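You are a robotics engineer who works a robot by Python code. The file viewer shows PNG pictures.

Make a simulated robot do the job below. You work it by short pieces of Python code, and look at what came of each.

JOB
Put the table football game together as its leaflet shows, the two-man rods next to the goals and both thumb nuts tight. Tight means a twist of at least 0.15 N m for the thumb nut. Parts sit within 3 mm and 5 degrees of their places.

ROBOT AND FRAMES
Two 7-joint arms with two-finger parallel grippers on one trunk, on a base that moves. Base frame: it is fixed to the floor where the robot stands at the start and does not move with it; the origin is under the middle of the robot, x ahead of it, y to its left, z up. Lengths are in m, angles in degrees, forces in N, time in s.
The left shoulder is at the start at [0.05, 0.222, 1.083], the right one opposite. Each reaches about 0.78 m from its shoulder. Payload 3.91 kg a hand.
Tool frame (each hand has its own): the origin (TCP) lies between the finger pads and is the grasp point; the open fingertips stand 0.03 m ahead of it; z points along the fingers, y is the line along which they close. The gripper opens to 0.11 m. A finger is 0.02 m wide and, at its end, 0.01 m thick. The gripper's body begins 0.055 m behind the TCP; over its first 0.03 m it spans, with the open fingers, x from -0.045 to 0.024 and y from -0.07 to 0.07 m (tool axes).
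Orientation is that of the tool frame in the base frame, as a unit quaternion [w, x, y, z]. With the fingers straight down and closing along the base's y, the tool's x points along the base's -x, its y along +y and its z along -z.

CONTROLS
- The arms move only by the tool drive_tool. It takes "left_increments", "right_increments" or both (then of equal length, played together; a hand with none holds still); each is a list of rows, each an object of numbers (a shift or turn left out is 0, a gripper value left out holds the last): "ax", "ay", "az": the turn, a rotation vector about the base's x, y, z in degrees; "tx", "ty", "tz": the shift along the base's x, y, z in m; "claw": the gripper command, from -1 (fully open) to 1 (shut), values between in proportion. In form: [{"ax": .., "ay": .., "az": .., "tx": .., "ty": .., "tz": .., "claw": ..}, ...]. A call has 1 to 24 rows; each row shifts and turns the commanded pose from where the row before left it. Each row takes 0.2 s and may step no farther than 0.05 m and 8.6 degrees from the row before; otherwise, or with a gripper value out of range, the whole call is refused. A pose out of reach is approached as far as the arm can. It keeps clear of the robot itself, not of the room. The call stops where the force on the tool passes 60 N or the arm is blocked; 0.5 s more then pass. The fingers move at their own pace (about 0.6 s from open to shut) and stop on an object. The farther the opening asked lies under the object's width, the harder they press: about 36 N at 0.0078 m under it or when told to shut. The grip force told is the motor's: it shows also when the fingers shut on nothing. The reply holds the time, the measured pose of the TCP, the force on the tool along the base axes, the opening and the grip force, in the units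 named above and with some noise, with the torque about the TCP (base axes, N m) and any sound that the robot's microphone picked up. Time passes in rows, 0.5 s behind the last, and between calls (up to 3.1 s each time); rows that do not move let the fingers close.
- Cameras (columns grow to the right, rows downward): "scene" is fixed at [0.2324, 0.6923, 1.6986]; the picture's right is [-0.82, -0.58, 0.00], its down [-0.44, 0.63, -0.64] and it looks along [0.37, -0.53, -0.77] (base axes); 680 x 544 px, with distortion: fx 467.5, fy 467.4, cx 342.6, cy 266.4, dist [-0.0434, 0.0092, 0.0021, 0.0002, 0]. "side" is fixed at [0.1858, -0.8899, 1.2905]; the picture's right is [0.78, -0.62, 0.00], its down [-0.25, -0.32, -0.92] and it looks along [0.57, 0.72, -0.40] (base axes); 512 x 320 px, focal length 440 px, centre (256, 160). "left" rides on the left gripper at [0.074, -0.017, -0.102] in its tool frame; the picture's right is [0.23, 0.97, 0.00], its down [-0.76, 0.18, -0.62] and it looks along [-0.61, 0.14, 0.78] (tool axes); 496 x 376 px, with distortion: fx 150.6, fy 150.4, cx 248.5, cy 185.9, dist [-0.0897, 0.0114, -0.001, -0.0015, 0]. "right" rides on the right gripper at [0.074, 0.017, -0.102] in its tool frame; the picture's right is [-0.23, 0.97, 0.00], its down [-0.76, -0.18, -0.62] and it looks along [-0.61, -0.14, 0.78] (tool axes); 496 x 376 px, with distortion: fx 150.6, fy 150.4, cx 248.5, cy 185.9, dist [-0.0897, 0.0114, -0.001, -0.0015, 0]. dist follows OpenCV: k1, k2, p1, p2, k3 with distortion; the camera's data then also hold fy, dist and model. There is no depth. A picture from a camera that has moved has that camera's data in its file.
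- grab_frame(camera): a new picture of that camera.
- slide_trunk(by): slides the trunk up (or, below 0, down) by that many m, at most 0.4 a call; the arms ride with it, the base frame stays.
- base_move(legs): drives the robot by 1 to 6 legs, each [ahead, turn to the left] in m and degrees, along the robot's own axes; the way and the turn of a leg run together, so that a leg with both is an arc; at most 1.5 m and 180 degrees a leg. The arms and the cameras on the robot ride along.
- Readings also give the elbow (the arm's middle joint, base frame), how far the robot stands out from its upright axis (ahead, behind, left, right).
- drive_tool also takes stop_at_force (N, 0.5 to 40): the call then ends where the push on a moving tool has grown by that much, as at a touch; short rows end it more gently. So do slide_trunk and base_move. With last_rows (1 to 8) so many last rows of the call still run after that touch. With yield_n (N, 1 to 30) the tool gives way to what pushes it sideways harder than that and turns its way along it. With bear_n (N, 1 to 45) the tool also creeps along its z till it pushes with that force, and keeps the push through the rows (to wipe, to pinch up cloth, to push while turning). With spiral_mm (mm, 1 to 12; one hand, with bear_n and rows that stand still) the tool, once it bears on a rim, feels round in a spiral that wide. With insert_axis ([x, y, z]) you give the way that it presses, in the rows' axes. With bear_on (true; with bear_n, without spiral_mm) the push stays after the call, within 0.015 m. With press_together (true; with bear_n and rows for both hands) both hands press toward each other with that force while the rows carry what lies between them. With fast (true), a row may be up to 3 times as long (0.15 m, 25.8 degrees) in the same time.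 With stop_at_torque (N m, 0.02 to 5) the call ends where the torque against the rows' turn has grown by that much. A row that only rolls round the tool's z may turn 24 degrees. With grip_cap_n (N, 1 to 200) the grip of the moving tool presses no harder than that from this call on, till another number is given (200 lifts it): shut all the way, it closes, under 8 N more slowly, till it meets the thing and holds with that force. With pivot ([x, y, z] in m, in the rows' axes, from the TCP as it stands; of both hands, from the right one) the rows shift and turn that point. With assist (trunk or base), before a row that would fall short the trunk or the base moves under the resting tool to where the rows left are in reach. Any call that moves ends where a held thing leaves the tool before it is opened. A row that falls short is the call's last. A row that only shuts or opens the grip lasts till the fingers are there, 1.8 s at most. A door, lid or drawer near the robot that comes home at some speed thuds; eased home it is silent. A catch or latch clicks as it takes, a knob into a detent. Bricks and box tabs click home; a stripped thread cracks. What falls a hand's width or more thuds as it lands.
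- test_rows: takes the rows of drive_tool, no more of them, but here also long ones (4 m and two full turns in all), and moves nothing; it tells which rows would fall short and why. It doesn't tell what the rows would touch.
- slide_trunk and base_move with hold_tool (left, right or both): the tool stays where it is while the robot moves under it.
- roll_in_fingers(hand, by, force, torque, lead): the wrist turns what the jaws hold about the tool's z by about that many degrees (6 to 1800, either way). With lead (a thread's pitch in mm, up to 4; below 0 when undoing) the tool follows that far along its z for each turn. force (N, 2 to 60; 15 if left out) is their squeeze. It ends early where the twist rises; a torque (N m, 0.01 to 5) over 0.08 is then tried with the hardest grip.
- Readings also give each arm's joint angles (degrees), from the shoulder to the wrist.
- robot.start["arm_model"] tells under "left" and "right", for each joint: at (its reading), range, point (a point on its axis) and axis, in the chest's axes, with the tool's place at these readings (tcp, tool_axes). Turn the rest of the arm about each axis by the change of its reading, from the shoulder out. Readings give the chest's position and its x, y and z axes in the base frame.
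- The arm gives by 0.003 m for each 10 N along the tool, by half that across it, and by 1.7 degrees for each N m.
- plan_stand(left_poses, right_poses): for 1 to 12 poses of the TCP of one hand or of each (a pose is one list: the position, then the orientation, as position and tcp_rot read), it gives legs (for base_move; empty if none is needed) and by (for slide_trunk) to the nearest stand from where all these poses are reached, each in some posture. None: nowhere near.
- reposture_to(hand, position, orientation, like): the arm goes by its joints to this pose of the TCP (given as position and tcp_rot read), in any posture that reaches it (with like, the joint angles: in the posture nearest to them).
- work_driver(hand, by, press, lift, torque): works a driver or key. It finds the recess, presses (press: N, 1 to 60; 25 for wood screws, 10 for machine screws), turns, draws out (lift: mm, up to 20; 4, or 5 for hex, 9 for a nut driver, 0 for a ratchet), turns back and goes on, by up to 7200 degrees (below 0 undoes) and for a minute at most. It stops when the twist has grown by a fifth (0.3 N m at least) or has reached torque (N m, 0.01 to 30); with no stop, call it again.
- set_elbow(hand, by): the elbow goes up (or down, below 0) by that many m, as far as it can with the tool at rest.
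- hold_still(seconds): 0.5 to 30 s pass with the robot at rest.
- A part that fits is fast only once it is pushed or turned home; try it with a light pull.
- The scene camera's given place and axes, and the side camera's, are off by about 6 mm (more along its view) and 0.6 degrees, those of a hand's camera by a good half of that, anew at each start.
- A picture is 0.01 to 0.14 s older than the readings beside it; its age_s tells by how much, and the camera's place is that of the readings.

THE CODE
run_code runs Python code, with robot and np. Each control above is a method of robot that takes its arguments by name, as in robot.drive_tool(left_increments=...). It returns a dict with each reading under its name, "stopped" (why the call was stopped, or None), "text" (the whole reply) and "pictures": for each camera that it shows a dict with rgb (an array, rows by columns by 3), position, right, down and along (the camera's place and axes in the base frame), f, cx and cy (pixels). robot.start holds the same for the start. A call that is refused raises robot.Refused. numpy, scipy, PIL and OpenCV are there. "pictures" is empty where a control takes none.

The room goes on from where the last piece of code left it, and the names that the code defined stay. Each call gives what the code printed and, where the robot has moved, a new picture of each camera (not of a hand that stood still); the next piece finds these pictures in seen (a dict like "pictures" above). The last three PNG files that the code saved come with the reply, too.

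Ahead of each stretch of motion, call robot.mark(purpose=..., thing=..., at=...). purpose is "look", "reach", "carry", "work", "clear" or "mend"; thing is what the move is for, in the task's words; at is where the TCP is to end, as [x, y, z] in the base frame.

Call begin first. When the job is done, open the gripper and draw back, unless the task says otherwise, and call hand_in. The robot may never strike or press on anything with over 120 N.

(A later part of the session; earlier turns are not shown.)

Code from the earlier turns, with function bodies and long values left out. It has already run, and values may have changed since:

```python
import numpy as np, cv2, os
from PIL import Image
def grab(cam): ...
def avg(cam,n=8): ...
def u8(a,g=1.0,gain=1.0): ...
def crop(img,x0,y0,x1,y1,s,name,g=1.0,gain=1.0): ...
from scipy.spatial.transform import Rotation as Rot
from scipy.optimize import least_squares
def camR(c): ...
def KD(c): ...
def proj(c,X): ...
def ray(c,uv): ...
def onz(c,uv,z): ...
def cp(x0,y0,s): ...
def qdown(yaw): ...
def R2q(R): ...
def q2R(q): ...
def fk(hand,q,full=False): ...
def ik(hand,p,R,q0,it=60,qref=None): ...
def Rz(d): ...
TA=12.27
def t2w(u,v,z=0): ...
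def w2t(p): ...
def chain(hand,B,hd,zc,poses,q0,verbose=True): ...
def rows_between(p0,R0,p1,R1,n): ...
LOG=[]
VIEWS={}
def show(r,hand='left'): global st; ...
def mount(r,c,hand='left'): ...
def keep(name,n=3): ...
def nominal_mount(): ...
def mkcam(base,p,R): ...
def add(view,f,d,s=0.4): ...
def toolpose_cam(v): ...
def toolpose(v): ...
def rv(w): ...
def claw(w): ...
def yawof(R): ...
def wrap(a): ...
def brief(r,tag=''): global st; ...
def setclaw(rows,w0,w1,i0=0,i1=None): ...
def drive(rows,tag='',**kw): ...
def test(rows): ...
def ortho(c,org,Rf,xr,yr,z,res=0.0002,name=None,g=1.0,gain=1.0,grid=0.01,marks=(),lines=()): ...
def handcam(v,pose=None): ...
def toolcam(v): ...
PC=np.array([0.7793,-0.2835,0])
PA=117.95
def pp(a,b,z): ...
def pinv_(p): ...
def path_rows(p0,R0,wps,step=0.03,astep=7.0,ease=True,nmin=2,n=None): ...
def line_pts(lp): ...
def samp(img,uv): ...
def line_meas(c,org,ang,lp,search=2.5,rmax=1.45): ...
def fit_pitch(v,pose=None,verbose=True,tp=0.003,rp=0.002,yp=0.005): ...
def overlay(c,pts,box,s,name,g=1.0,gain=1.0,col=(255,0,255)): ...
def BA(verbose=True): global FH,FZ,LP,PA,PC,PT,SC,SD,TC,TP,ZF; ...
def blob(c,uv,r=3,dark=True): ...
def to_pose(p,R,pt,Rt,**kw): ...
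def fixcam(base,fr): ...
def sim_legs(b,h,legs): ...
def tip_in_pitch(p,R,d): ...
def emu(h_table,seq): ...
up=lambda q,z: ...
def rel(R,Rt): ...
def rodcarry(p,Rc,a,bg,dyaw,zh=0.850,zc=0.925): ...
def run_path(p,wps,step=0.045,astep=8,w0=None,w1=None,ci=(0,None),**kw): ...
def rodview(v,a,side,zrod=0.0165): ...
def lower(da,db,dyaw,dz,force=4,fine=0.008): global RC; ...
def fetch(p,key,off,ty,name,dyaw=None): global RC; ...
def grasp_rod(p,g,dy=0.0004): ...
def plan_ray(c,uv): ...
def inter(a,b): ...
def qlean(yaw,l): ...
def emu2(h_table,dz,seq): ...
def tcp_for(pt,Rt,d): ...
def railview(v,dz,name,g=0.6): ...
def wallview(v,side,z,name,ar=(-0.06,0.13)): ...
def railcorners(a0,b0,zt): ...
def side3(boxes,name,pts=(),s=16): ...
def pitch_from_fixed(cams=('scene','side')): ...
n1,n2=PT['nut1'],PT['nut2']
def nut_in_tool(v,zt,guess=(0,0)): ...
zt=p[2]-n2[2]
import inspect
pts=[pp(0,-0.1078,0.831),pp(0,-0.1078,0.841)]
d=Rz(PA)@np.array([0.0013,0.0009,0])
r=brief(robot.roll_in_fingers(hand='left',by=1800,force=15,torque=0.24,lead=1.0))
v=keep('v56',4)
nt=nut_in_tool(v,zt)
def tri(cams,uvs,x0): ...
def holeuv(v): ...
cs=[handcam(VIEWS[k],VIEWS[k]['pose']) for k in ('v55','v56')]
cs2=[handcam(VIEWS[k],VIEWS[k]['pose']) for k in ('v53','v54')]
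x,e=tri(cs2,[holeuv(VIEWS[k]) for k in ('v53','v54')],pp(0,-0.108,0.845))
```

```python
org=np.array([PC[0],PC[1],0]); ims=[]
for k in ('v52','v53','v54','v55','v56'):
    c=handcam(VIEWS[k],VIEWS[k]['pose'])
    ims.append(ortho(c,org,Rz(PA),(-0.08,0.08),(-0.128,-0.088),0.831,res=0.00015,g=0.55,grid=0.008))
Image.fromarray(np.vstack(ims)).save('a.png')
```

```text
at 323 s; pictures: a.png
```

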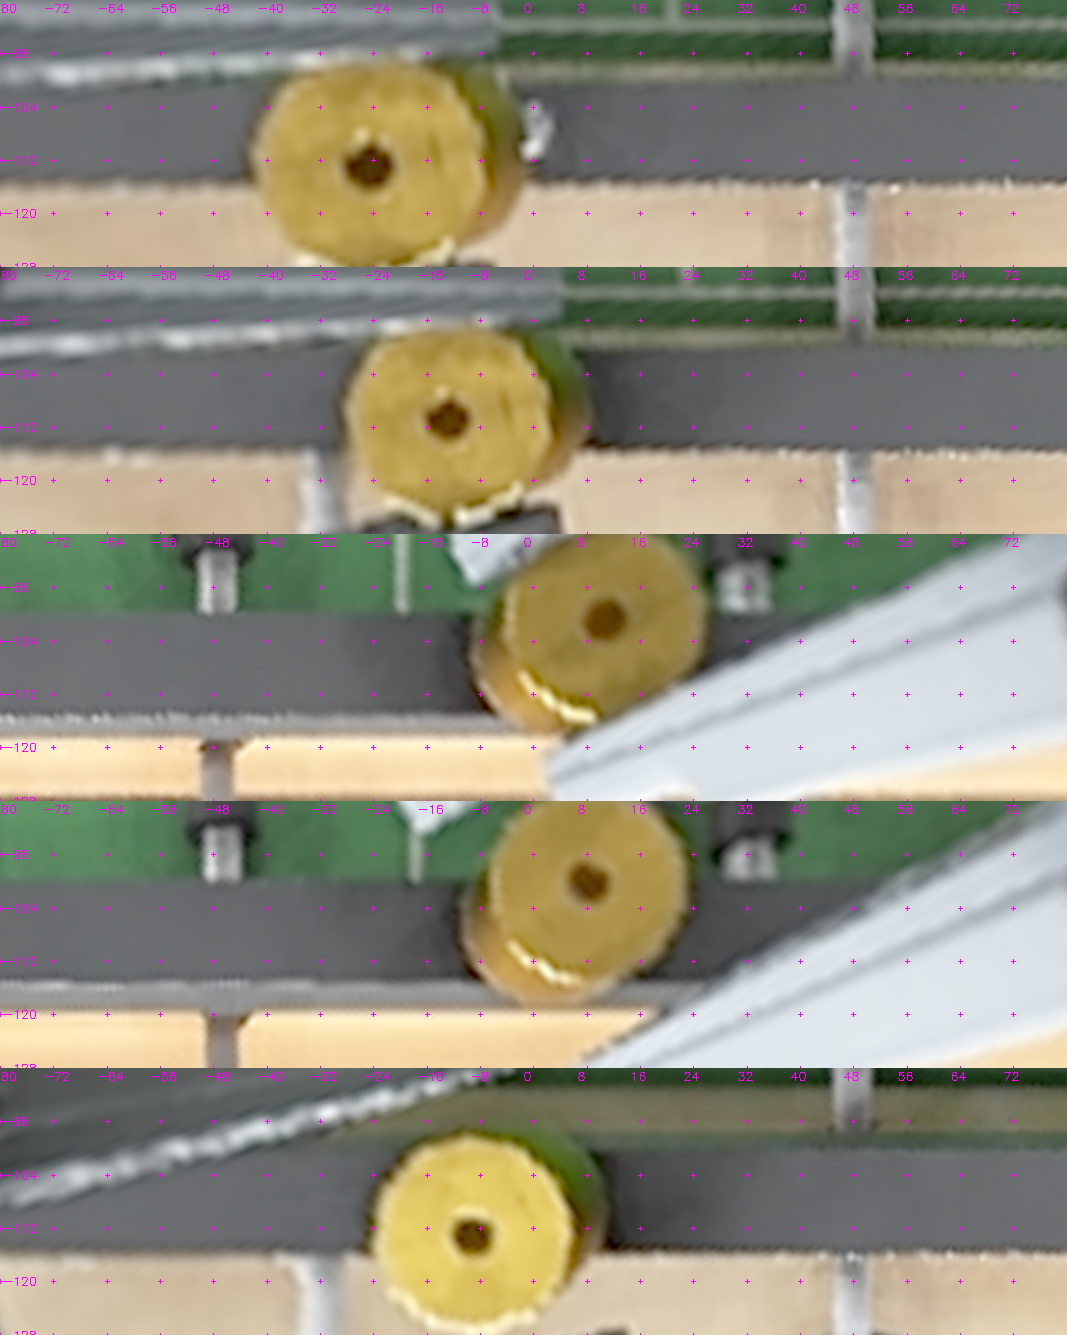

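```python
print(list(VIEWS.keys()))
L=[]
for k,v in VIEWS.items():
    try:
        c=handcam(v,v.get('pose'))
    except Exception as e:
        print(k,'err',e); continue
    for nm,n in (('n1',n1),('n2',n2)):
        q=(np.array(n)-c['position'])@camR(c).T
        if q[2]<0.03: continue
        if np.hypot(q[0],q[1])/q[2]>1.7: continue
        uv=proj(c,n)[0]; d=np.array(n)-c['position']
        if 8<uv[0]<488 and 8<uv[1]<215:
            L.append((k,nm,uv,np.linalg.norm(d),np.degrees(np.arctan2(-d[2],np.hypot(d[0],d[1])))))
for l in L: print(l[0],l[1],np.round(l[2]),'dist %.3f elev %.0f'%l[3:])
```

```text
['v0', 'v1', 'v2', 'v3', 'v4', 'v5', 'v6', 'v6b', 'v7', 'v8', 'v9', 'v10', 'v11', 'v12', 'v13', 'v14', 'v15', 'v16', 'v17', 'v18', 'v19', 'v20', 'v21', 'v22', 'v23', 'v24', 'v25', 'v26', 'v27', 'v28', 'v29', 'v30', 'v31', 'v32', 'v33', 'v34', 'v35', 'v36', 'v37', 'v38', 'v39', 'v40', 'v41', 'v42', 'v43', 'v44', 'v45', 'v46', 'v47', 'v48', 'v49', 'v50', 'v51', 'v52', 'v53', 'v54', 'v55', 'v56']
v0 n1 [221. 167.] dist 0.465 elev 57
v0 n2 [223. 191.] dist 0.523 elev 49
v1 n1 [232. 181.] dist 0.409 elev 53
v1 n2 [244. 205.] dist 0.468 elev 44
v2 n1 [282.  62.] dist 0.334 elev 79
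v2 n2 [308. 108.] dist 0.355 elev 67
v3 n1 [300.  53.] dist 0.209 elev 74
v3 n2 [336. 125.] dist 0.239 elev 57
v4 n1 [315.  49.] dist 0.168 elev 70
v4 n2 [353. 138.] dist 0.205 elev 50
v8 n2 [219.  12.] dist 0.205 elev 74
v16 n1 [120. 210.] dist 0.409 elev 30
v30 n1 [451. 191.] dist 0.447 elev 24
v49 n1 [247.  45.] dist 0.156 elev 83
v49 n2 [246. 155.] dist 0.173 elev 63
v50 n1 [246.  31.] dist 0.124 elev 79
v50 n2 [244. 169.] dist 0.143 elev 58
v51 n1 [246.  31.] dist 0.124 elev 79
v51 n2 [244. 169.] dist 0.143 elev 58
at 323 s; pictures: none, as the robot has not moved
```

```python
tiles=[]
for k,nm,uv,d,el in L:
    if (k,nm) in [('v1','n2'),('v3','n2'),('v4','n2'),('v16','n1'),('v30','n1'),('v49','n2'),('v50','n2'),('v50','n1')]:
        h=int(max(10,0.026*150/d*0.95)); im=VIEWS[k]['rgb'].astype(np.float32)
        M=np.array([[2*h/300,0,uv[0]-h],[0,2*h/300,uv[1]-h]])
        t=cv2.warpAffine(im,M,(300,300),flags=cv2.INTER_CUBIC|cv2.WARP_INVERSE_MAP); t=np.clip(t,0,255).astype(np.uint8).copy()
        cv2.putText(t,'%s %s el %.0f'%(k,nm,el),(4,14),cv2.FONT_HERSHEY_SIMPLEX,0.5,(255,0,255),1); tiles.append(t)
Image.fromarray(np.vstack([np.hstack(tiles[:4]),np.hstack(tiles[4:8])])).save('a.png')
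S,_=avg('scene',8); D,_=avg('side',8)
a=cv2.resize(np.clip(S['rgb'][280:380,150:250],0,255).astype(np.uint8),None,fx=7,fy=7,interpolation=cv2.INTER_CUBIC)
b=cv2.resize(np.clip(S['rgb'][315:343,360:388],0,255).astype(np.uint8),None,fx=25,fy=25,interpolation=cv2.INTER_CUBIC)
Image.fromarray(np.hstack([a,b])).save('b.png')
```

```text
at 323 s; pictures: a.png, b.png
```

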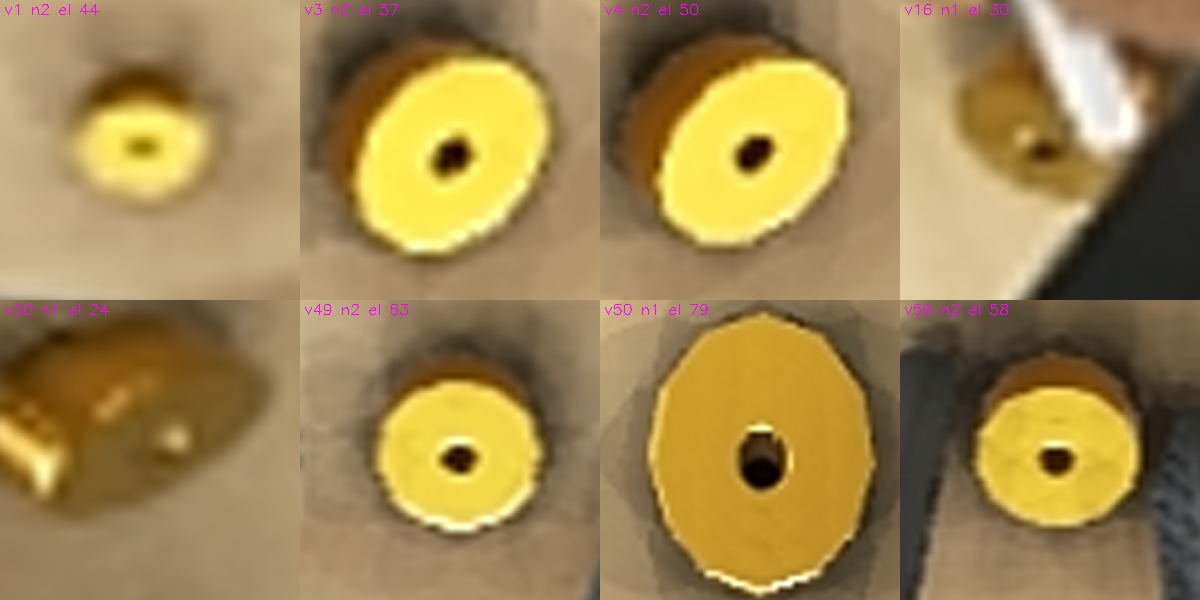

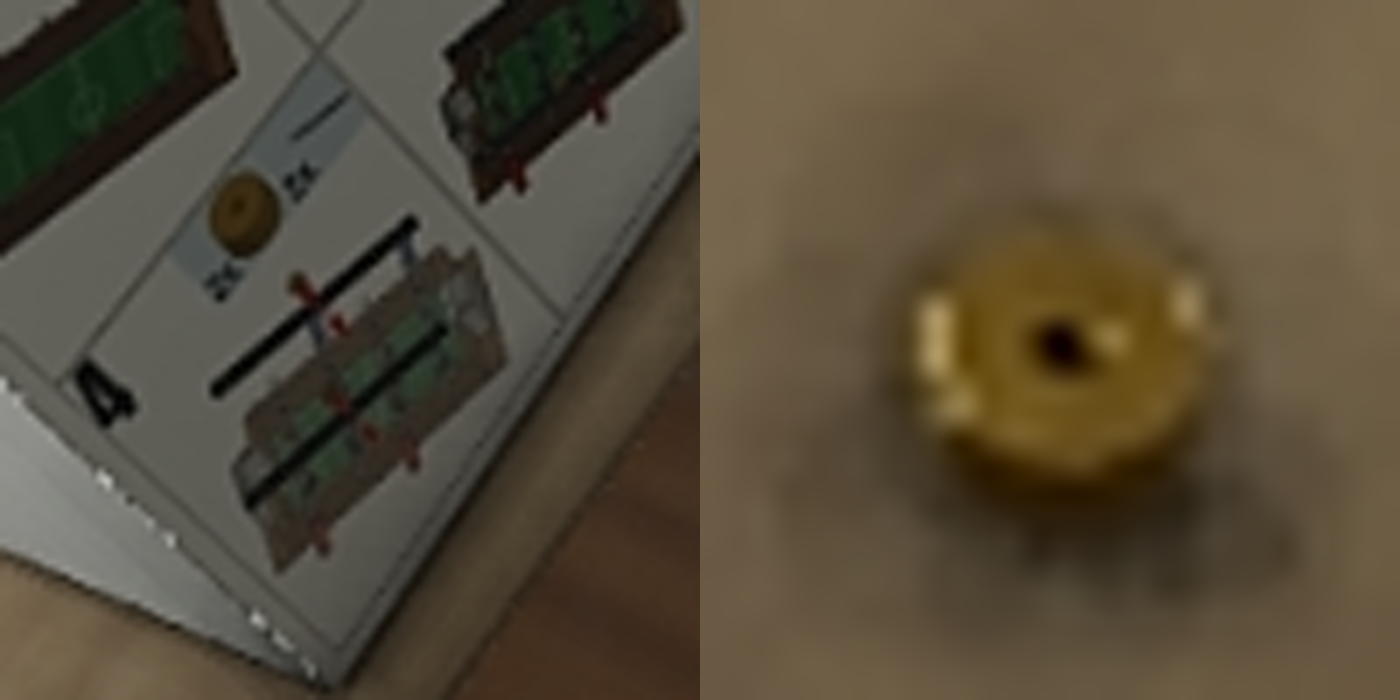

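```python
def holec(k,n,z):
    c=handcam(VIEWS[k],VIEWS[k].get('pose')); res=0.0001
    xs=np.arange(-0.007,0.007,res)+n[0]; ys=np.arange(-0.007,0.007,res)+n[1]; X,Y=np.meshgrid(xs,ys)
    uv=proj(c,np.c_[X.ravel(),Y.ravel(),np.full(X.size,z)]).astype(np.float32)
    g=cv2.remap(c['rgb'].astype(np.float32)[...,0],uv[:,0].reshape(X.shape),uv[:,1].reshape(X.shape),cv2.INTER_CUBIC)
    t=(np.percentile(g,70)+g.min())/2; m=g<t
    P=np.array([X[m].mean(),Y[m].mean(),z]); return c,proj(c,P)[0],P
for nm,n,ks in (('n1',n1,['v2','v3','v4','v49','v50']),('n2',n2,['v2','v3','v4','v49','v50'])):
    H=[holec(k,n,0.773) for k in ks]
    x,e=tri([h[0] for h in H],[h[1] for h in H],np.array(n,float)); print(nm,x,np.round(e,2))
    for h,k in zip(H,ks): print('  ',k,h[2],h[0]['position'])
ims=[]
for k,n in (('v49',n1),('v50',n1),('v51',n1),('v50',n2)):
    c,uv,P=holec(k,n,0.773)
    ims.append(ortho(c,up(P,0),np.eye(3),(-0.022,0.022),(-0.022,0.022),0.773,res=0.0001,g=0.7,grid=0.004))
    d=P-c['position']; print(k,'shift per mm depth',d[:2]/d[2])
Image.fromarray(np.vstack([np.hstack(ims[:2]),np.hstack(ims[2:])])).save('a.png')
```

```text
n1 [0.5161 0.1745 0.77  ] [ 0.15  0.08  0.47 -0.68 -0.17 -0.16 -0.42 -0.62 -0.21  0.75]
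   v2 [0.5158 0.1738 0.773 ] [0.5015 0.111  1.1004]
   v3 [0.5163 0.173  0.773 ] [0.5059 0.1148 0.973 ]
   v4 [0.5161 0.1735 0.773 ] [0.5055 0.1158 0.93  ]
   v49 [0.5168 0.175  0.773 ] [0.5351 0.1778 0.9277]
   v50 [0.5163 0.1747 0.773 ] [0.5373 0.179  0.8945]
n2 [0.6138 0.1944 0.7702] [ 0.38  0.48  0.45 -0.04 -0.01  0.16 -0.35  0.02  0.07 -0.57]
   v2 [0.6116 0.1932 0.773 ] [0.5015 0.111  1.1004]
   v3 [0.6121 0.1927 0.773 ] [0.5059 0.1148 0.973 ]
   v4 [0.6117 0.193  0.773 ] [0.5055 0.1158 0.93  ]
   v49 [0.6123 0.1944 0.773 ] [0.5351 0.1778 0.9277]
   v50 [0.6127 0.1941 0.773 ] [0.5373 0.179  0.8945]
v49 shift per mm depth [0.1181 0.0178]
v50 shift per mm depth [0.1735 0.0352]
v51 shift per mm depth [0.1733 0.0351]
v50 shift per mm depth [-0.6204 -0.1244]
at 323 s; pictures: a.png
```

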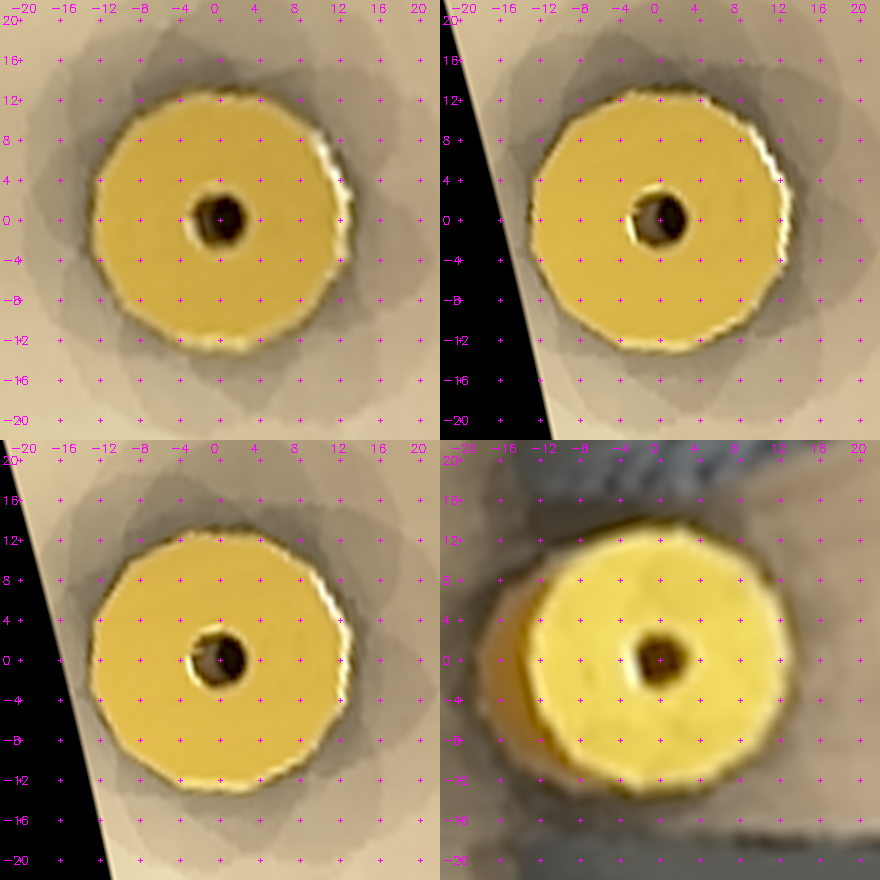

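```python
for k in ('v49','v50','v51'):
    c,uv,P=holec(k,n1,0.773); d=(c['position']-P)[:2]; D=np.linalg.norm(d); d=d/D; H=c['position'][2]-0.773
    s=np.arange(-0.005,0.0051,0.00025); prof=0
    for o in (-0.0004,0,0.0004):
        X=np.c_[P[0]+s*d[0]-o*d[1],P[1]+s*d[1]+o*d[0],np.full(len(s),0.773)]
        u=proj(c,X).astype(np.float32)
        prof=prof+cv2.remap(c['rgb'].astype(np.float32),u[None,:,0],u[None,:,1],cv2.INTER_LINEAR)[0]/3
    print(k,'D %.1f H %.1f'%(D*1000,H*1000)); print(' '.join('%.2f:%d'%(a*1000,b) for a,b in zip(s,prof[:,0])))
im=VIEWS['v50']['rgb'][18:46,234:262]; im2=VIEWS['v51']['rgb'][18:46,234:262]
Image.fromarray(np.hstack([cv2.resize(u8(i,0.6,1.0),None,fx=20,fy=20,interpolation=cv2.INTER_NEAREST) for i in (im,im2)])).save('a.png')
```

```text
v49 D 18.5 H 154.7
-5.00:186 -4.75:186 -4.50:185 -4.25:183 -4.00:182 -3.75:194 -3.50:209 -3.25:215 -3.00:182 -2.75:149 -2.50:116 -2.25:80 -2.00:47 -1.75:48 -1.50:51 -1.25:47 -1.00:35 -0.75:23 -0.50:18 -0.25:14 0.00:11 0.25:10 0.50:10 0.75:10 1.00:10 1.25:10 1.50:13 1.75:18 2.00:28 2.25:59 2.50:90 2.75:120 3.00:150 3.25:180 3.50:183 3.75:183 4.00:182 4.25:182 4.50:181 4.75:181 5.00:180
v50 D 21.5 H 121.5
-5.00:203 -4.75:202 -4.50:202 -4.25:199 -4.00:197 -3.75:208 -3.50:221 -3.25:239 -3.00:238 -2.75:142 -2.50:74 -2.25:72 -2.00:72 -1.75:75 -1.50:78 -1.25:80 -1.00:77 -0.75:71 -0.50:57 -0.25:37 0.00:23 0.25:12 0.50:9 0.75:9 1.00:9 1.25:9 1.50:9 1.75:9 2.00:18 2.25:29 2.50:71 2.75:123 3.00:160 3.25:192 3.50:199 3.75:197 4.00:195 4.25:193 4.50:192 4.75:191 5.00:193
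v51 D 21.5 H 121.4
-5.00:212 -4.75:211 -4.50:211 -4.25:209 -4.00:208 -3.75:212 -3.50:222 -3.25:244 -3.00:211 -2.75:117 -2.50:78 -2.25:77 -2.00:78 -1.75:81 -1.50:83 -1.25:84 -1.00:80 -0.75:75 -0.50:56 -0.25:35 0.00:22 0.25:10 0.50:9 0.75:9 1.00:9 1.25:10 1.50:10 1.75:10 2.00:19 2.25:31 2.50:84 2.75:137 3.00:174 3.25:209 3.50:207 3.75:204 4.00:203 4.25:201 4.50:201 4.75:201 5.00:203
at 323 s; pictures: a.png
```

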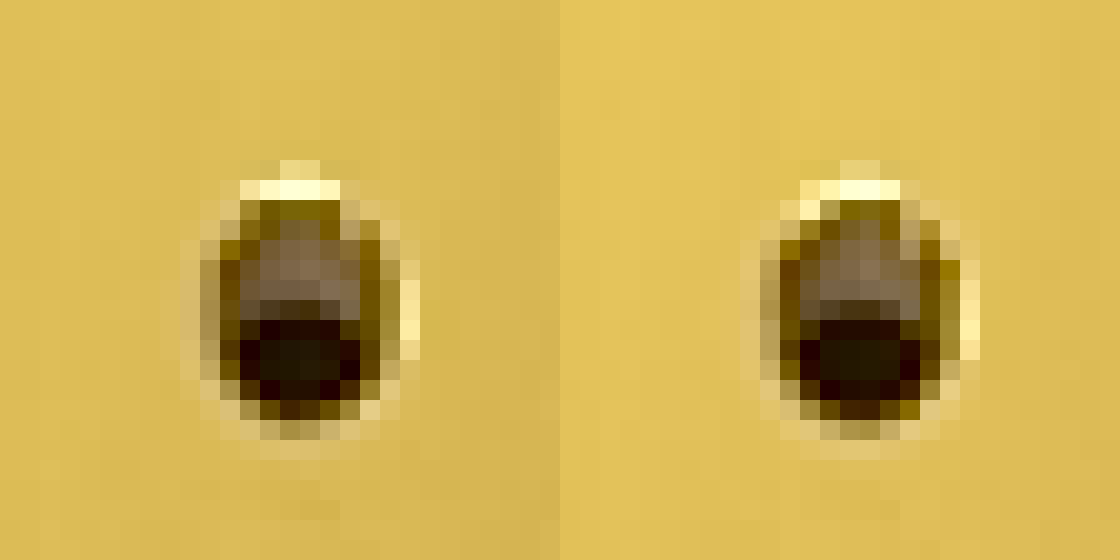

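```python
ks=[k for k,v in VIEWS.items() if 'pose' in v]
CAM={k:handcam(VIEWS[k],VIEWS[k]['pose']) for k in ks}
for k in ks: print(k,np.round(pinv_(CAM[k]['position'])*1000),'yaw %.0f'%wrap(yawof(VIEWS[k]['pose'][1])-PA),end=' | ')
ims=[]
for k in ks[-16:]:
    t=ortho(CAM[k],org,Rz(PA),(-0.3,0.35),(-0.3,0.3),0.760,res=0.002,g=1.0,grid=0)
    cv2.putText(t,k,(4,14),cv2.FONT_HERSHEY_SIMPLEX,0.5,(255,0,255),1); ims.append(t)
Image.fromarray(np.vstack([np.hstack(ims[i*4:i*4+4]) for i in range(4)])).save('a.png')
```

```text
v5 [ 221.  -78. 1002.] yaw -90 | v6 [219. -77. 990.] yaw -90 | v7 [219. -77. 965.] yaw -90 | v10 [-147.  -54. 1027.] yaw -91 | v11 [-188.  -77.  987.] yaw -90 | v12 [-188.  -76.  987.] yaw -90 | v13 [-188.  -76.  987.] yaw -90 | v14 [-188.  -78.  939.] yaw -90 | v18 [-122.  -83.  952.] yaw -90 | v19 [-118.  -81.  931.] yaw -90 | v22 [-60. 107. 950.] yaw 90 | v23 [-61. 103. 931.] yaw 90 | v26 [  64. -106.  950.] yaw -90 | v27 [  60. -106.  930.] yaw -90 | v30 [120.  84. 951.] yaw 90 | v31 [119.  80. 930.] yaw 90 | v32 [  22.   53. 1010.] yaw 14 | v35 [ 80. -90. 966.] yaw 0 | v36 [ 77. -93. 955.] yaw 0 | v37 [ 76. -93. 955.] yaw 0 | v38 [ 77. -88. 940.] yaw 2 | v39 [ 77. -88. 940.] yaw 2 | v42 [ 79. 123. 967.] yaw -0 | v43 [ 80. 124. 955.] yaw -0 | v44 [ 80. 123. 954.] yaw -0 | v45 [ 80. 122. 954.] yaw -0 | v46 [ 79. 122. 941.] yaw -0 | v47 [ 79. 121. 940.] yaw -0 | v52 [ 77. -91. 993.] yaw 0 | v53 [ 76. -91. 973.] yaw 0 | v54 [ -65. -150.  970.] yaw -158 | v55 [ -57. -162.  968.] yaw -149 | v56 [ 70. -70. 967.] yaw 17 |
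at 323 s; pictures: a.png
```

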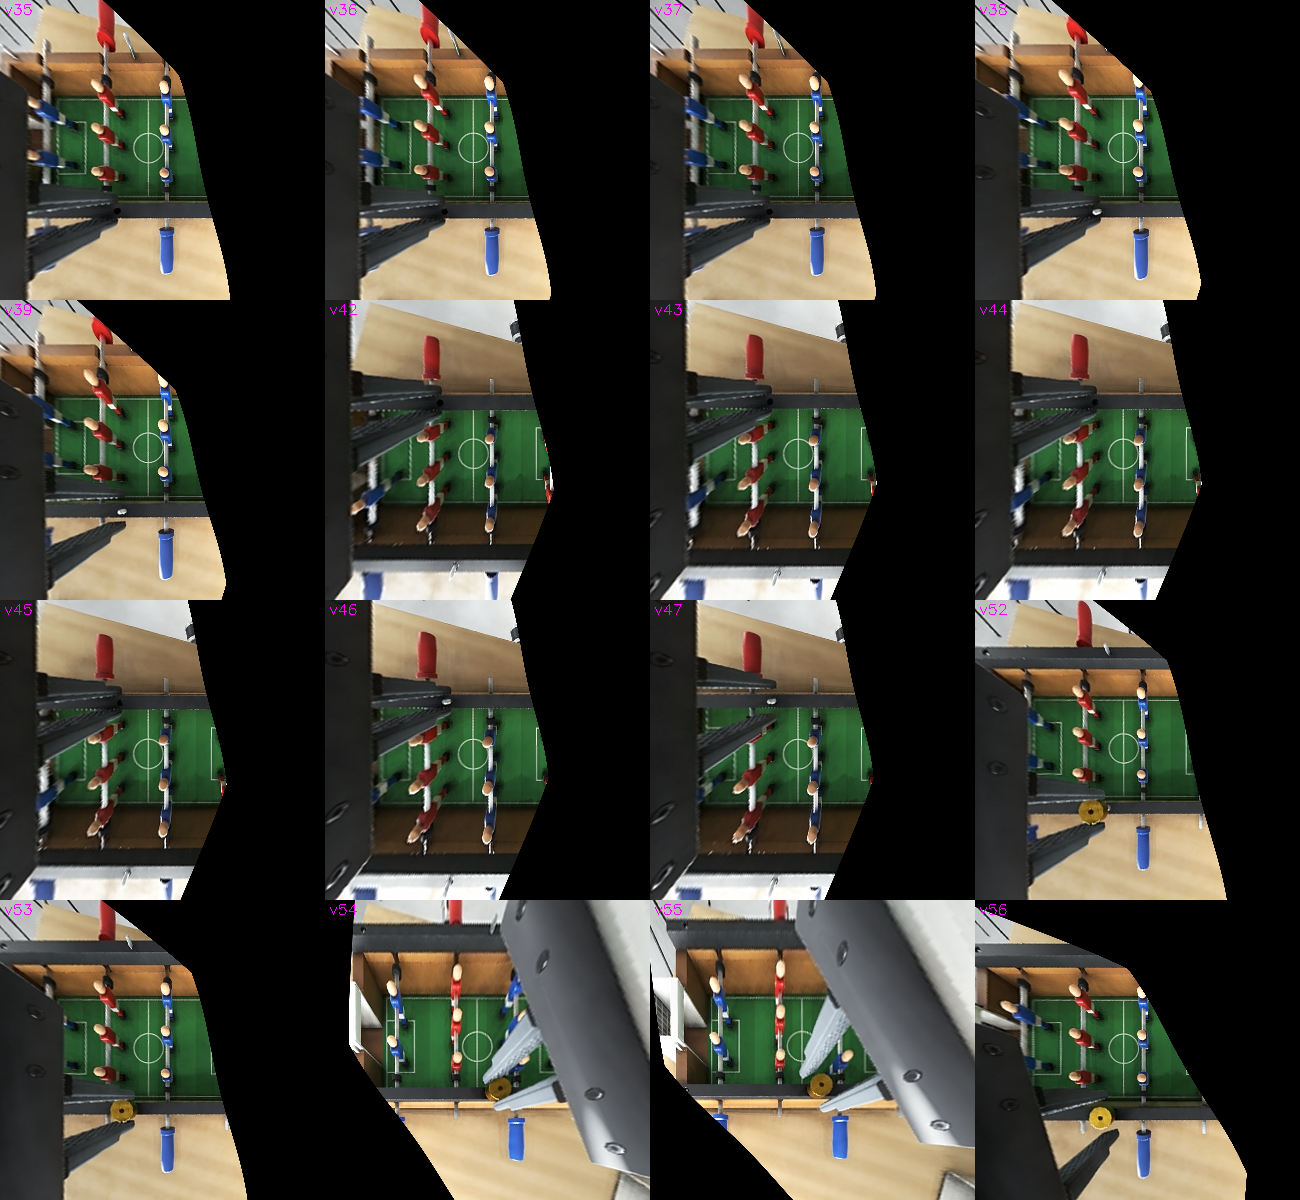

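```python
ims=[]
kk=['v5','v7','v10','v11','v22','v26','v32','v42','v46','v47']
Rt_=Rz(TA)
for k in kk:
    t=ortho(CAM[k],np.zeros(3),Rt_@Rz(90),(-0.80,-0.15),(-0.492,-0.442),0.760,res=0.0005,g=1.0,grid=0)
    t[50,::8]=(255,0,255)
    cv2.putText(t,k,(4,14),cv2.FONT_HERSHEY_SIMPLEX,0.5,(255,0,255),1); ims.append(t)
    print(k,np.round(w2t(CAM[k]['position'])*1000))
Image.fromarray(np.vstack(ims)).save('a.png')
```

```text
v5 [ 715. -208. 1002.]
v7 [ 715. -210.  965.]
v10 [ 790. -569. 1027.]
v11 [ 823. -602.  987.]
v22 [ 612. -528.  950.]
v26 [ 784. -352.  950.]
v32 [ 641. -435. 1010.]
v42 [ 559. -399.  967.]
v46 [ 560. -397.  941.]
v47 [ 561. -397.  940.]
at 323 s; pictures: a.png
```

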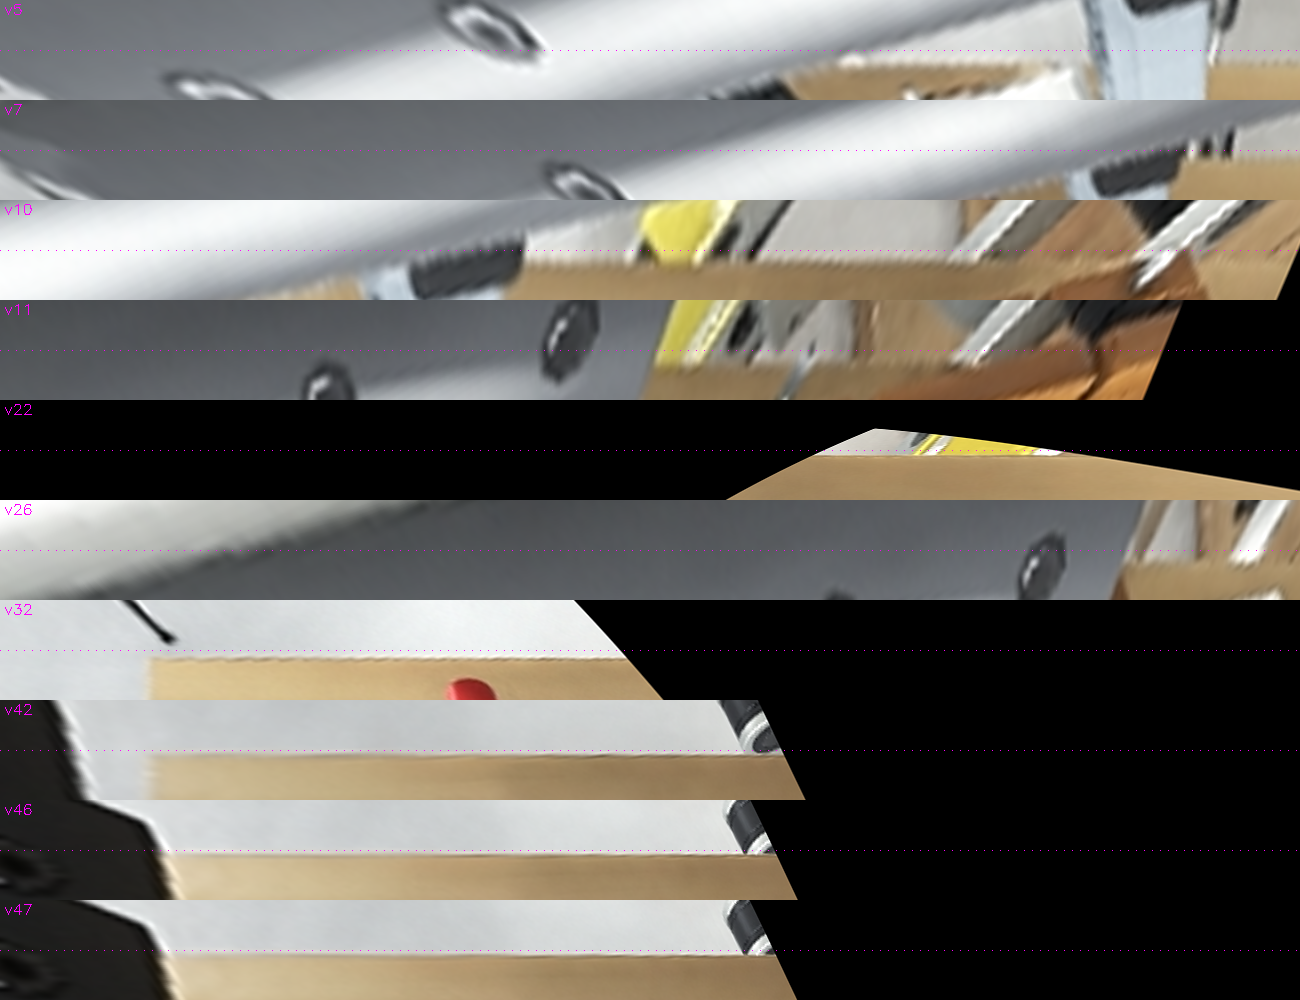

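```python
p=np.array(st['left_position']); Rn=q2R(st['left_tcp_rot']); y0=yawof(Rn)
N1=np.array([0.5163,0.1747,0.7939])
def Rq(R): 
    q=Rot.from_matrix(R).as_quat(); return [float(q[3]),float(q[0]),float(q[1]),float(q[2])]
for yaw in (120,150,180,210):
    ps=[list(map(float,N1))+Rq(qdown(yaw)), list(map(float,pp(0,0.108,0.868)))+Rq(qdown(118))]
    print(yaw,robot.plan_stand(left_poses=ps)['text'])
```

```text
120 legs: []
by: 0.1
150 legs: []
by: 0.1
180 legs: []
by: 0.1
210 legs: []
by: 0.1
at 323 s; pictures: scene, side
```

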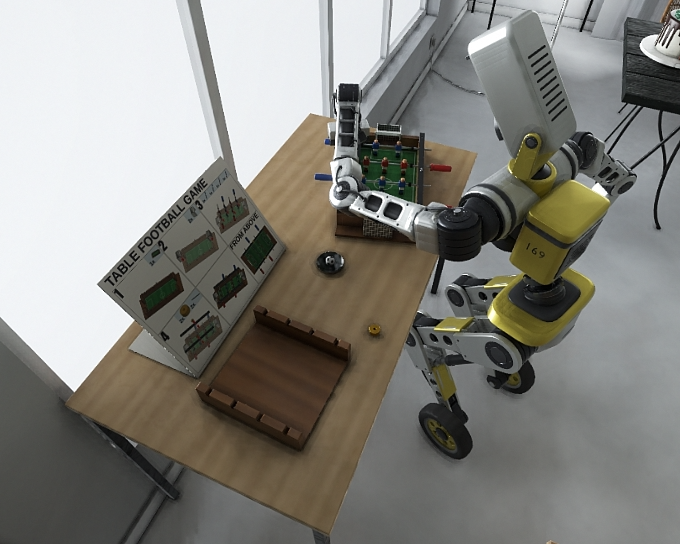

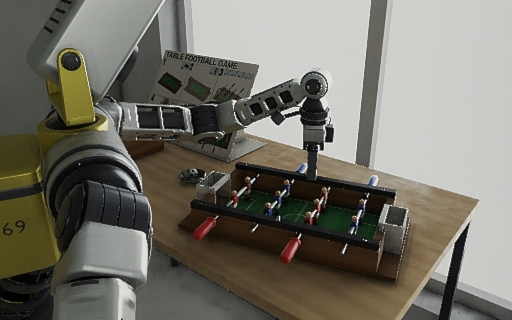

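```python
bw=np.array([0.3287,-0.1927,0]); hw=-13.3; pcur=np.array(st['left_position']); Rcur=qdown(y0)
def seq(yaw,dz=0):
    return [(up(pcur,0.90),None),(t2w(0.74,-0.25,0.91),qdown(150)),(t2w(0.62,-0.05,0.88),qdown((150+yaw)/2)),(up(N1,0.83),qdown(yaw)),(N1,qdown(yaw)),(up(N1,0.85),qdown(yaw)),(t2w(0.60,-0.2,0.90),qdown((yaw+118)/2)),(pp(0,0.108,0.895),qdown(118)),(pp(0,0.108,0.865),qdown(118))]
for h,dz in ((-25.57,0),(-25.57,0.05),(-25.57,0.1),(-25.57,0.15),(-15,0),(-10,0),(-5,0)):
    for yaw in (150,180):
        print(h,dz,yaw,emu2(h,dz,seq(yaw))[:330].replace('\n',' '))
```

```text
-25.57 0 150 left hand would fall short: row 3, 4, 5, 6, 7, 8 (row 3: joint 4 at its end (1 is at the shoulder); short by 0.017 m and 0.0 degrees; another posture of the arm reaches the last pose; with assist the robot looks for a place from which the rows are in reach)
-25.57 0 180 left hand would fall short: row 3, 4, 5, 6, 7, 8 (row 3: joint 4 at its end (1 is at the shoulder); short by 0.017 m and 1.0 degrees; another posture of the arm reaches the last pose; with assist the robot looks for a place from which the rows are in reach)
-25.57 0.05 150 left hand would fall short: row 3, 4, 5, 6, 7, 8 (row 3: joint 4 at its end (1 is at the shoulder); short by 0.036 m and 0.0 degrees; another posture of the arm reaches the last pose; with assist the robot looks for a place from which the rows are in reach)
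-25.57 0.05 180 left hand would fall short: row 3, 4, 5, 6, 7, 8 (row 3: joint 4 at its end (1 is at the shoulder); short by 0.036 m and 2.0 degrees; another posture of the arm reaches the last pose; with assist the robot looks for a place from which the rows are in reach)
-25.57 0.1 150 left hand would fall short: row 3, 4, 5, 6, 7, 8 (row 3: joint 4 at its end (1 is at the shoulder); short by 0.034 m and 0.0 degrees; another posture of the arm reaches the last pose; with assist the robot looks for a place from which the rows are in reach)
-25.57 0.1 180 left hand would fall short: row 3, 4, 5, 6, 7, 8 (row 3: joint 4 at its end (1 is at the shoulder); short by 0.034 m and 2.0 degrees; another posture of the arm reaches the last pose; with assist the robot looks for a place from which the rows are in reach)
-25.57 0.15 150 left hand would fall short: row 4, 6, 7, 8, 9 (row 4: joint 4 at its end (1 is at the shoulder); short by 0.133 m and 0.0 degrees; another posture of the arm reaches the last pose; with assist the robot looks for a place from which the rows are in reach)
-25.57 0.15 180 left hand would fall short: row 4, 6, 7, 8, 9 (row 4: joint 4 at its end (1 is at the shoulder); short by 0.133 m and 14.0 degrees; another posture of the arm reaches the last pose; with assist the robot looks for a place from which the rows are in reach)
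-15 0 150 left hand would fall short: row 4, 5, 6, 7 (row 4: joint 4 at its end (1 is at the shoulder); short by 0.097 m and 0.0 degrees; another posture of the arm reaches the last pose; with assist the robot looks for a place from which the rows are in reach)
-15 0 180 left hand would fall short: row 4, 5, 6, 7 (row 4: joint 4 at its end (1 is at the shoulder); short by 0.097 m and 10.0 degrees; another posture of the arm reaches the last pose; with assist the robot looks for a place from which the rows are in reach)
-10 0 150 left hand would fall short: row 4, 5, 6, 7 (row 4: joint 4 at its end (1 is at the shoulder); short by 0.058 m and 0.0 degrees; another posture of the arm reaches the last pose; with assist the robot looks for a place from which the rows are in reach)
-10 0 180 left hand would fall short: row 4, 5, 6, 7 (row 4: joint 4 at its end (1 is at the shoulder); short by 0.058 m and 6.0 degrees; another posture of the arm reaches the last pose; with assist the robot looks for a place from which the rows are in reach)
-5 0 150 left hand would fall short: row 7 (row 7: joint 4 at its end (1 is at the shoulder); short by 0.26 m and 15.0 degrees; another posture of the arm reaches the last pose; with assist the robot looks for a place from which the rows are in reach)
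-5 0 180 left hand would fall short: row 7 (row 7: joint 4 at its end (1 is at the shoulder); short by 0.262 m and 30.0 degrees; another posture of the arm reaches the last pose; with assist the robot looks for a place from which the rows are in reach)
at 323 s; pictures: scene, side
```

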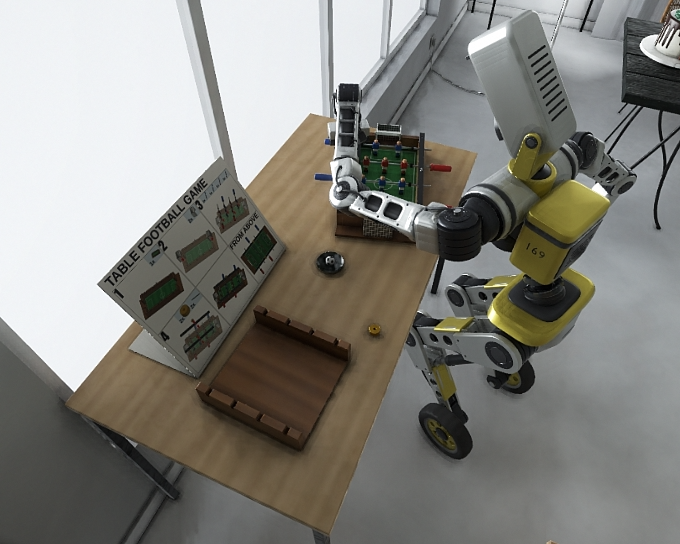

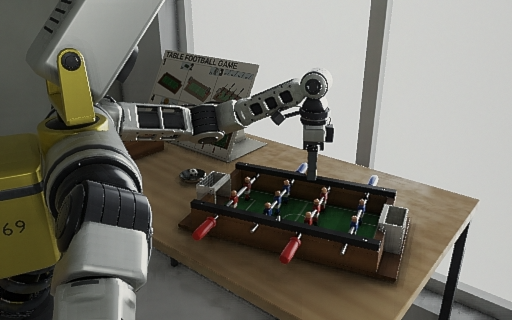

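```python
def arc(b,h,a,t):
    if abs(t)<1e-6: return b+Rz(h)@np.array([a,0,0]),h
    th=np.radians(t); r_=a/th
    return b+Rz(h)@np.array([r_*np.sin(th),r_*(1-np.cos(th)),0]),h+t
def emu3(leg,pre,seq,dz=0):
    b2,h2=arc(bw,hw,*leg); dh=h2-hw; rows=[]; p=pcur.copy(); Rp=Rcur
    T=[(np.array(q),Rq) for q,Rq in pre]+[(bw+Rz(-dh)@(np.array(q)-b2)+[0,0,-dz],Rz(-dh)@Rq) for q,Rq in seq]
    for q2,R2 in T:
        w=rel(Rp,R2); rows.append(dict(tx=q2[0]-p[0],ty=q2[1]-p[1],tz=q2[2]-p[2],ax=w[0],ay=w[1],az=w[2])); p=q2; Rp=R2
    return robot.test_rows(left_increments=rows)['text']
pre=[(up(pcur,0.91),Rcur)]
def seq(yaw):
    return [(t2w(0.60,-0.03,0.88),qdown((150+yaw)/2)),(up(N1,0.83),qdown(yaw)),(N1,qdown(yaw)),(up(N1,0.85),qdown(yaw)),(t2w(0.58,-0.2,0.90),qdown((yaw+118)/2)),(pp(0,0.108,0.895),qdown(118)),(pp(0,0.108,0.865),qdown(118))]
for leg in ((-0.1,0),(-0.15,0),(-0.2,0),(-0.08,10),(-0.12,10),(-0.16,10),(-0.08,20),(-0.12,20),(-0.16,20)):
    b2,h2=arc(bw,hw,*leg); hand=b2+Rz(h2-hw)@(pre[0][0]-bw)
    print(leg,np.round(b2[:2],3),'hand after',np.round(w2t(hand),3),emu3(leg,pre,seq(180))[:130].replace('\n',' '))
```

```text
(-0.1, 0) [ 0.231 -0.17 ] hand after [ 0.713 -0.367  0.91 ] every row is in reach
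(-0.15, 0) [ 0.183 -0.158] hand after [ 0.668 -0.346  0.91 ] every row is in reach
(-0.2, 0) [ 0.134 -0.147] hand after [ 0.623 -0.324  0.91 ] left hand would fall short: row 7, 8 (row 7: joint 2 at its end (1 is at the shoulder); short by 0.017 m and 2.0 degrees; no clear
(-0.08, 10) [ 0.25  -0.181] hand after [ 0.747 -0.289  0.91 ] every row is in reach
(-0.12, 10) [ 0.21  -0.175] hand after [ 0.71  -0.275  0.91 ] every row is in reach
(-0.16, 10) [ 0.171 -0.17 ] hand after [ 0.672 -0.261  0.91 ] left hand would fall short: row 7, 8 (row 7: joint 2 at its end (1 is at the shoulder); short by 0.019 m and 2.0 degrees; no clear
(-0.08, 20) [ 0.249 -0.188] hand after [ 0.747 -0.201  0.91 ] left hand would fall short: row 7, 8 (row 7: joint 2 at its end (1 is at the shoulder); short by 0.011 m and 1.0 degrees; no clear
(-0.12, 20) [ 0.21  -0.186] hand after [ 0.709 -0.19   0.91 ] left hand would fall short: row 7, 8 (row 7: joint 2 at its end (1 is at the shoulder); short by 0.036 m and 4.0 degrees; no clear
(-0.16, 20) [ 0.17  -0.184] hand after [ 0.671 -0.18   0.91 ] left hand would fall short: row 7, 8 (row 7: joint 2 at its end (1 is at the shoulder); short by 0.063 m and 7.0 degrees; no clear
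at 323 s; pictures: scene, side
```

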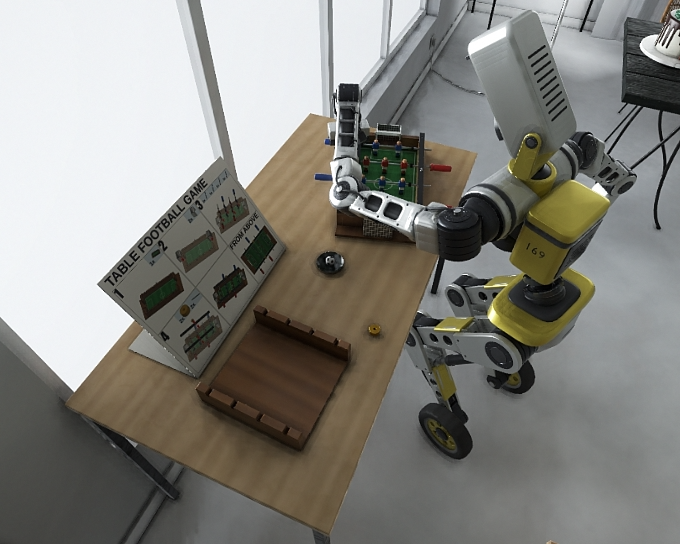

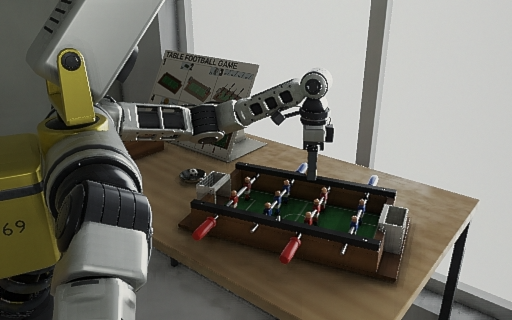

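```python
print(st['left_elbow'])
for leg in ((-0.08,0),(-0.11,0),(-0.11,3),(-0.11,-3)):
    print(leg,emu3(leg,[(up(pcur,0.895),Rcur),(up(pcur,0.915)+np.array([-0.012,0.03,0]),qdown(y0+6))],seq(180))[:100])
p=np.array(st['left_position']); e=up(p,0.915)+np.array([-0.012,0.03,0])
robot.mark(purpose="clear", thing="first thumb nut", at=e.tolist())
r=run_path(p,[(up(p,0.893),None),(e,[0,0,6])],step=0.025,astep=6)
v=keep('v57',4); fit_pitch(v)
side3([(295,155,335,200)],'b.png',pts=[pp(0,-0.1078,0.8315),pp(0,-0.1078,0.8465)],s=16)
Image.fromarray(cv2.resize(v['rgb'][110:220,190:300].astype(np.uint8),None,fx=9,fy=9,interpolation=cv2.INTER_CUBIC)).save('a.png')
```

```text
[0.7168, -0.0174, 0.9408]
(-0.08, 0) left hand would fall short: row 7 (row 7: joint 4 at its end (1 is at the shoulder); short by 0.257 
(-0.11, 0) every row is in reach
(-0.11, 3) every row is in reach
(-0.11, -3) every row is in reach
rows 5
test: every row is in reach
 t 324.6 stopped None p [0.8606, -0.2016, 0.9149] yaw 140.23 z [-0.0027 -0.0075] F [-0.4, 0.2, -0.1] M [0.01, 0.01, 0.01] w 0.0394 gf 0.0 q [83.1, 18.9, -58.2, 74.1, 74.6, -115.8, 23.6] base [0.3287, -0.1927, -13.3] chest z 1.0074
   >> stops so far: 1
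fit n 177 rms 0.12 corr [-1.27  0.14 -0.42 -2.27 -2.07  1.53] sd [0.26 0.2  0.22 1.06 1.62 0.42] | tool in pitch [  33.58 -110.93  914.45] yaw rel 22.62 tilt(pitch ax) deg [-0.41  0.3 ]
at 325 s; pictures: scene, left, side, b.png, a.png
```

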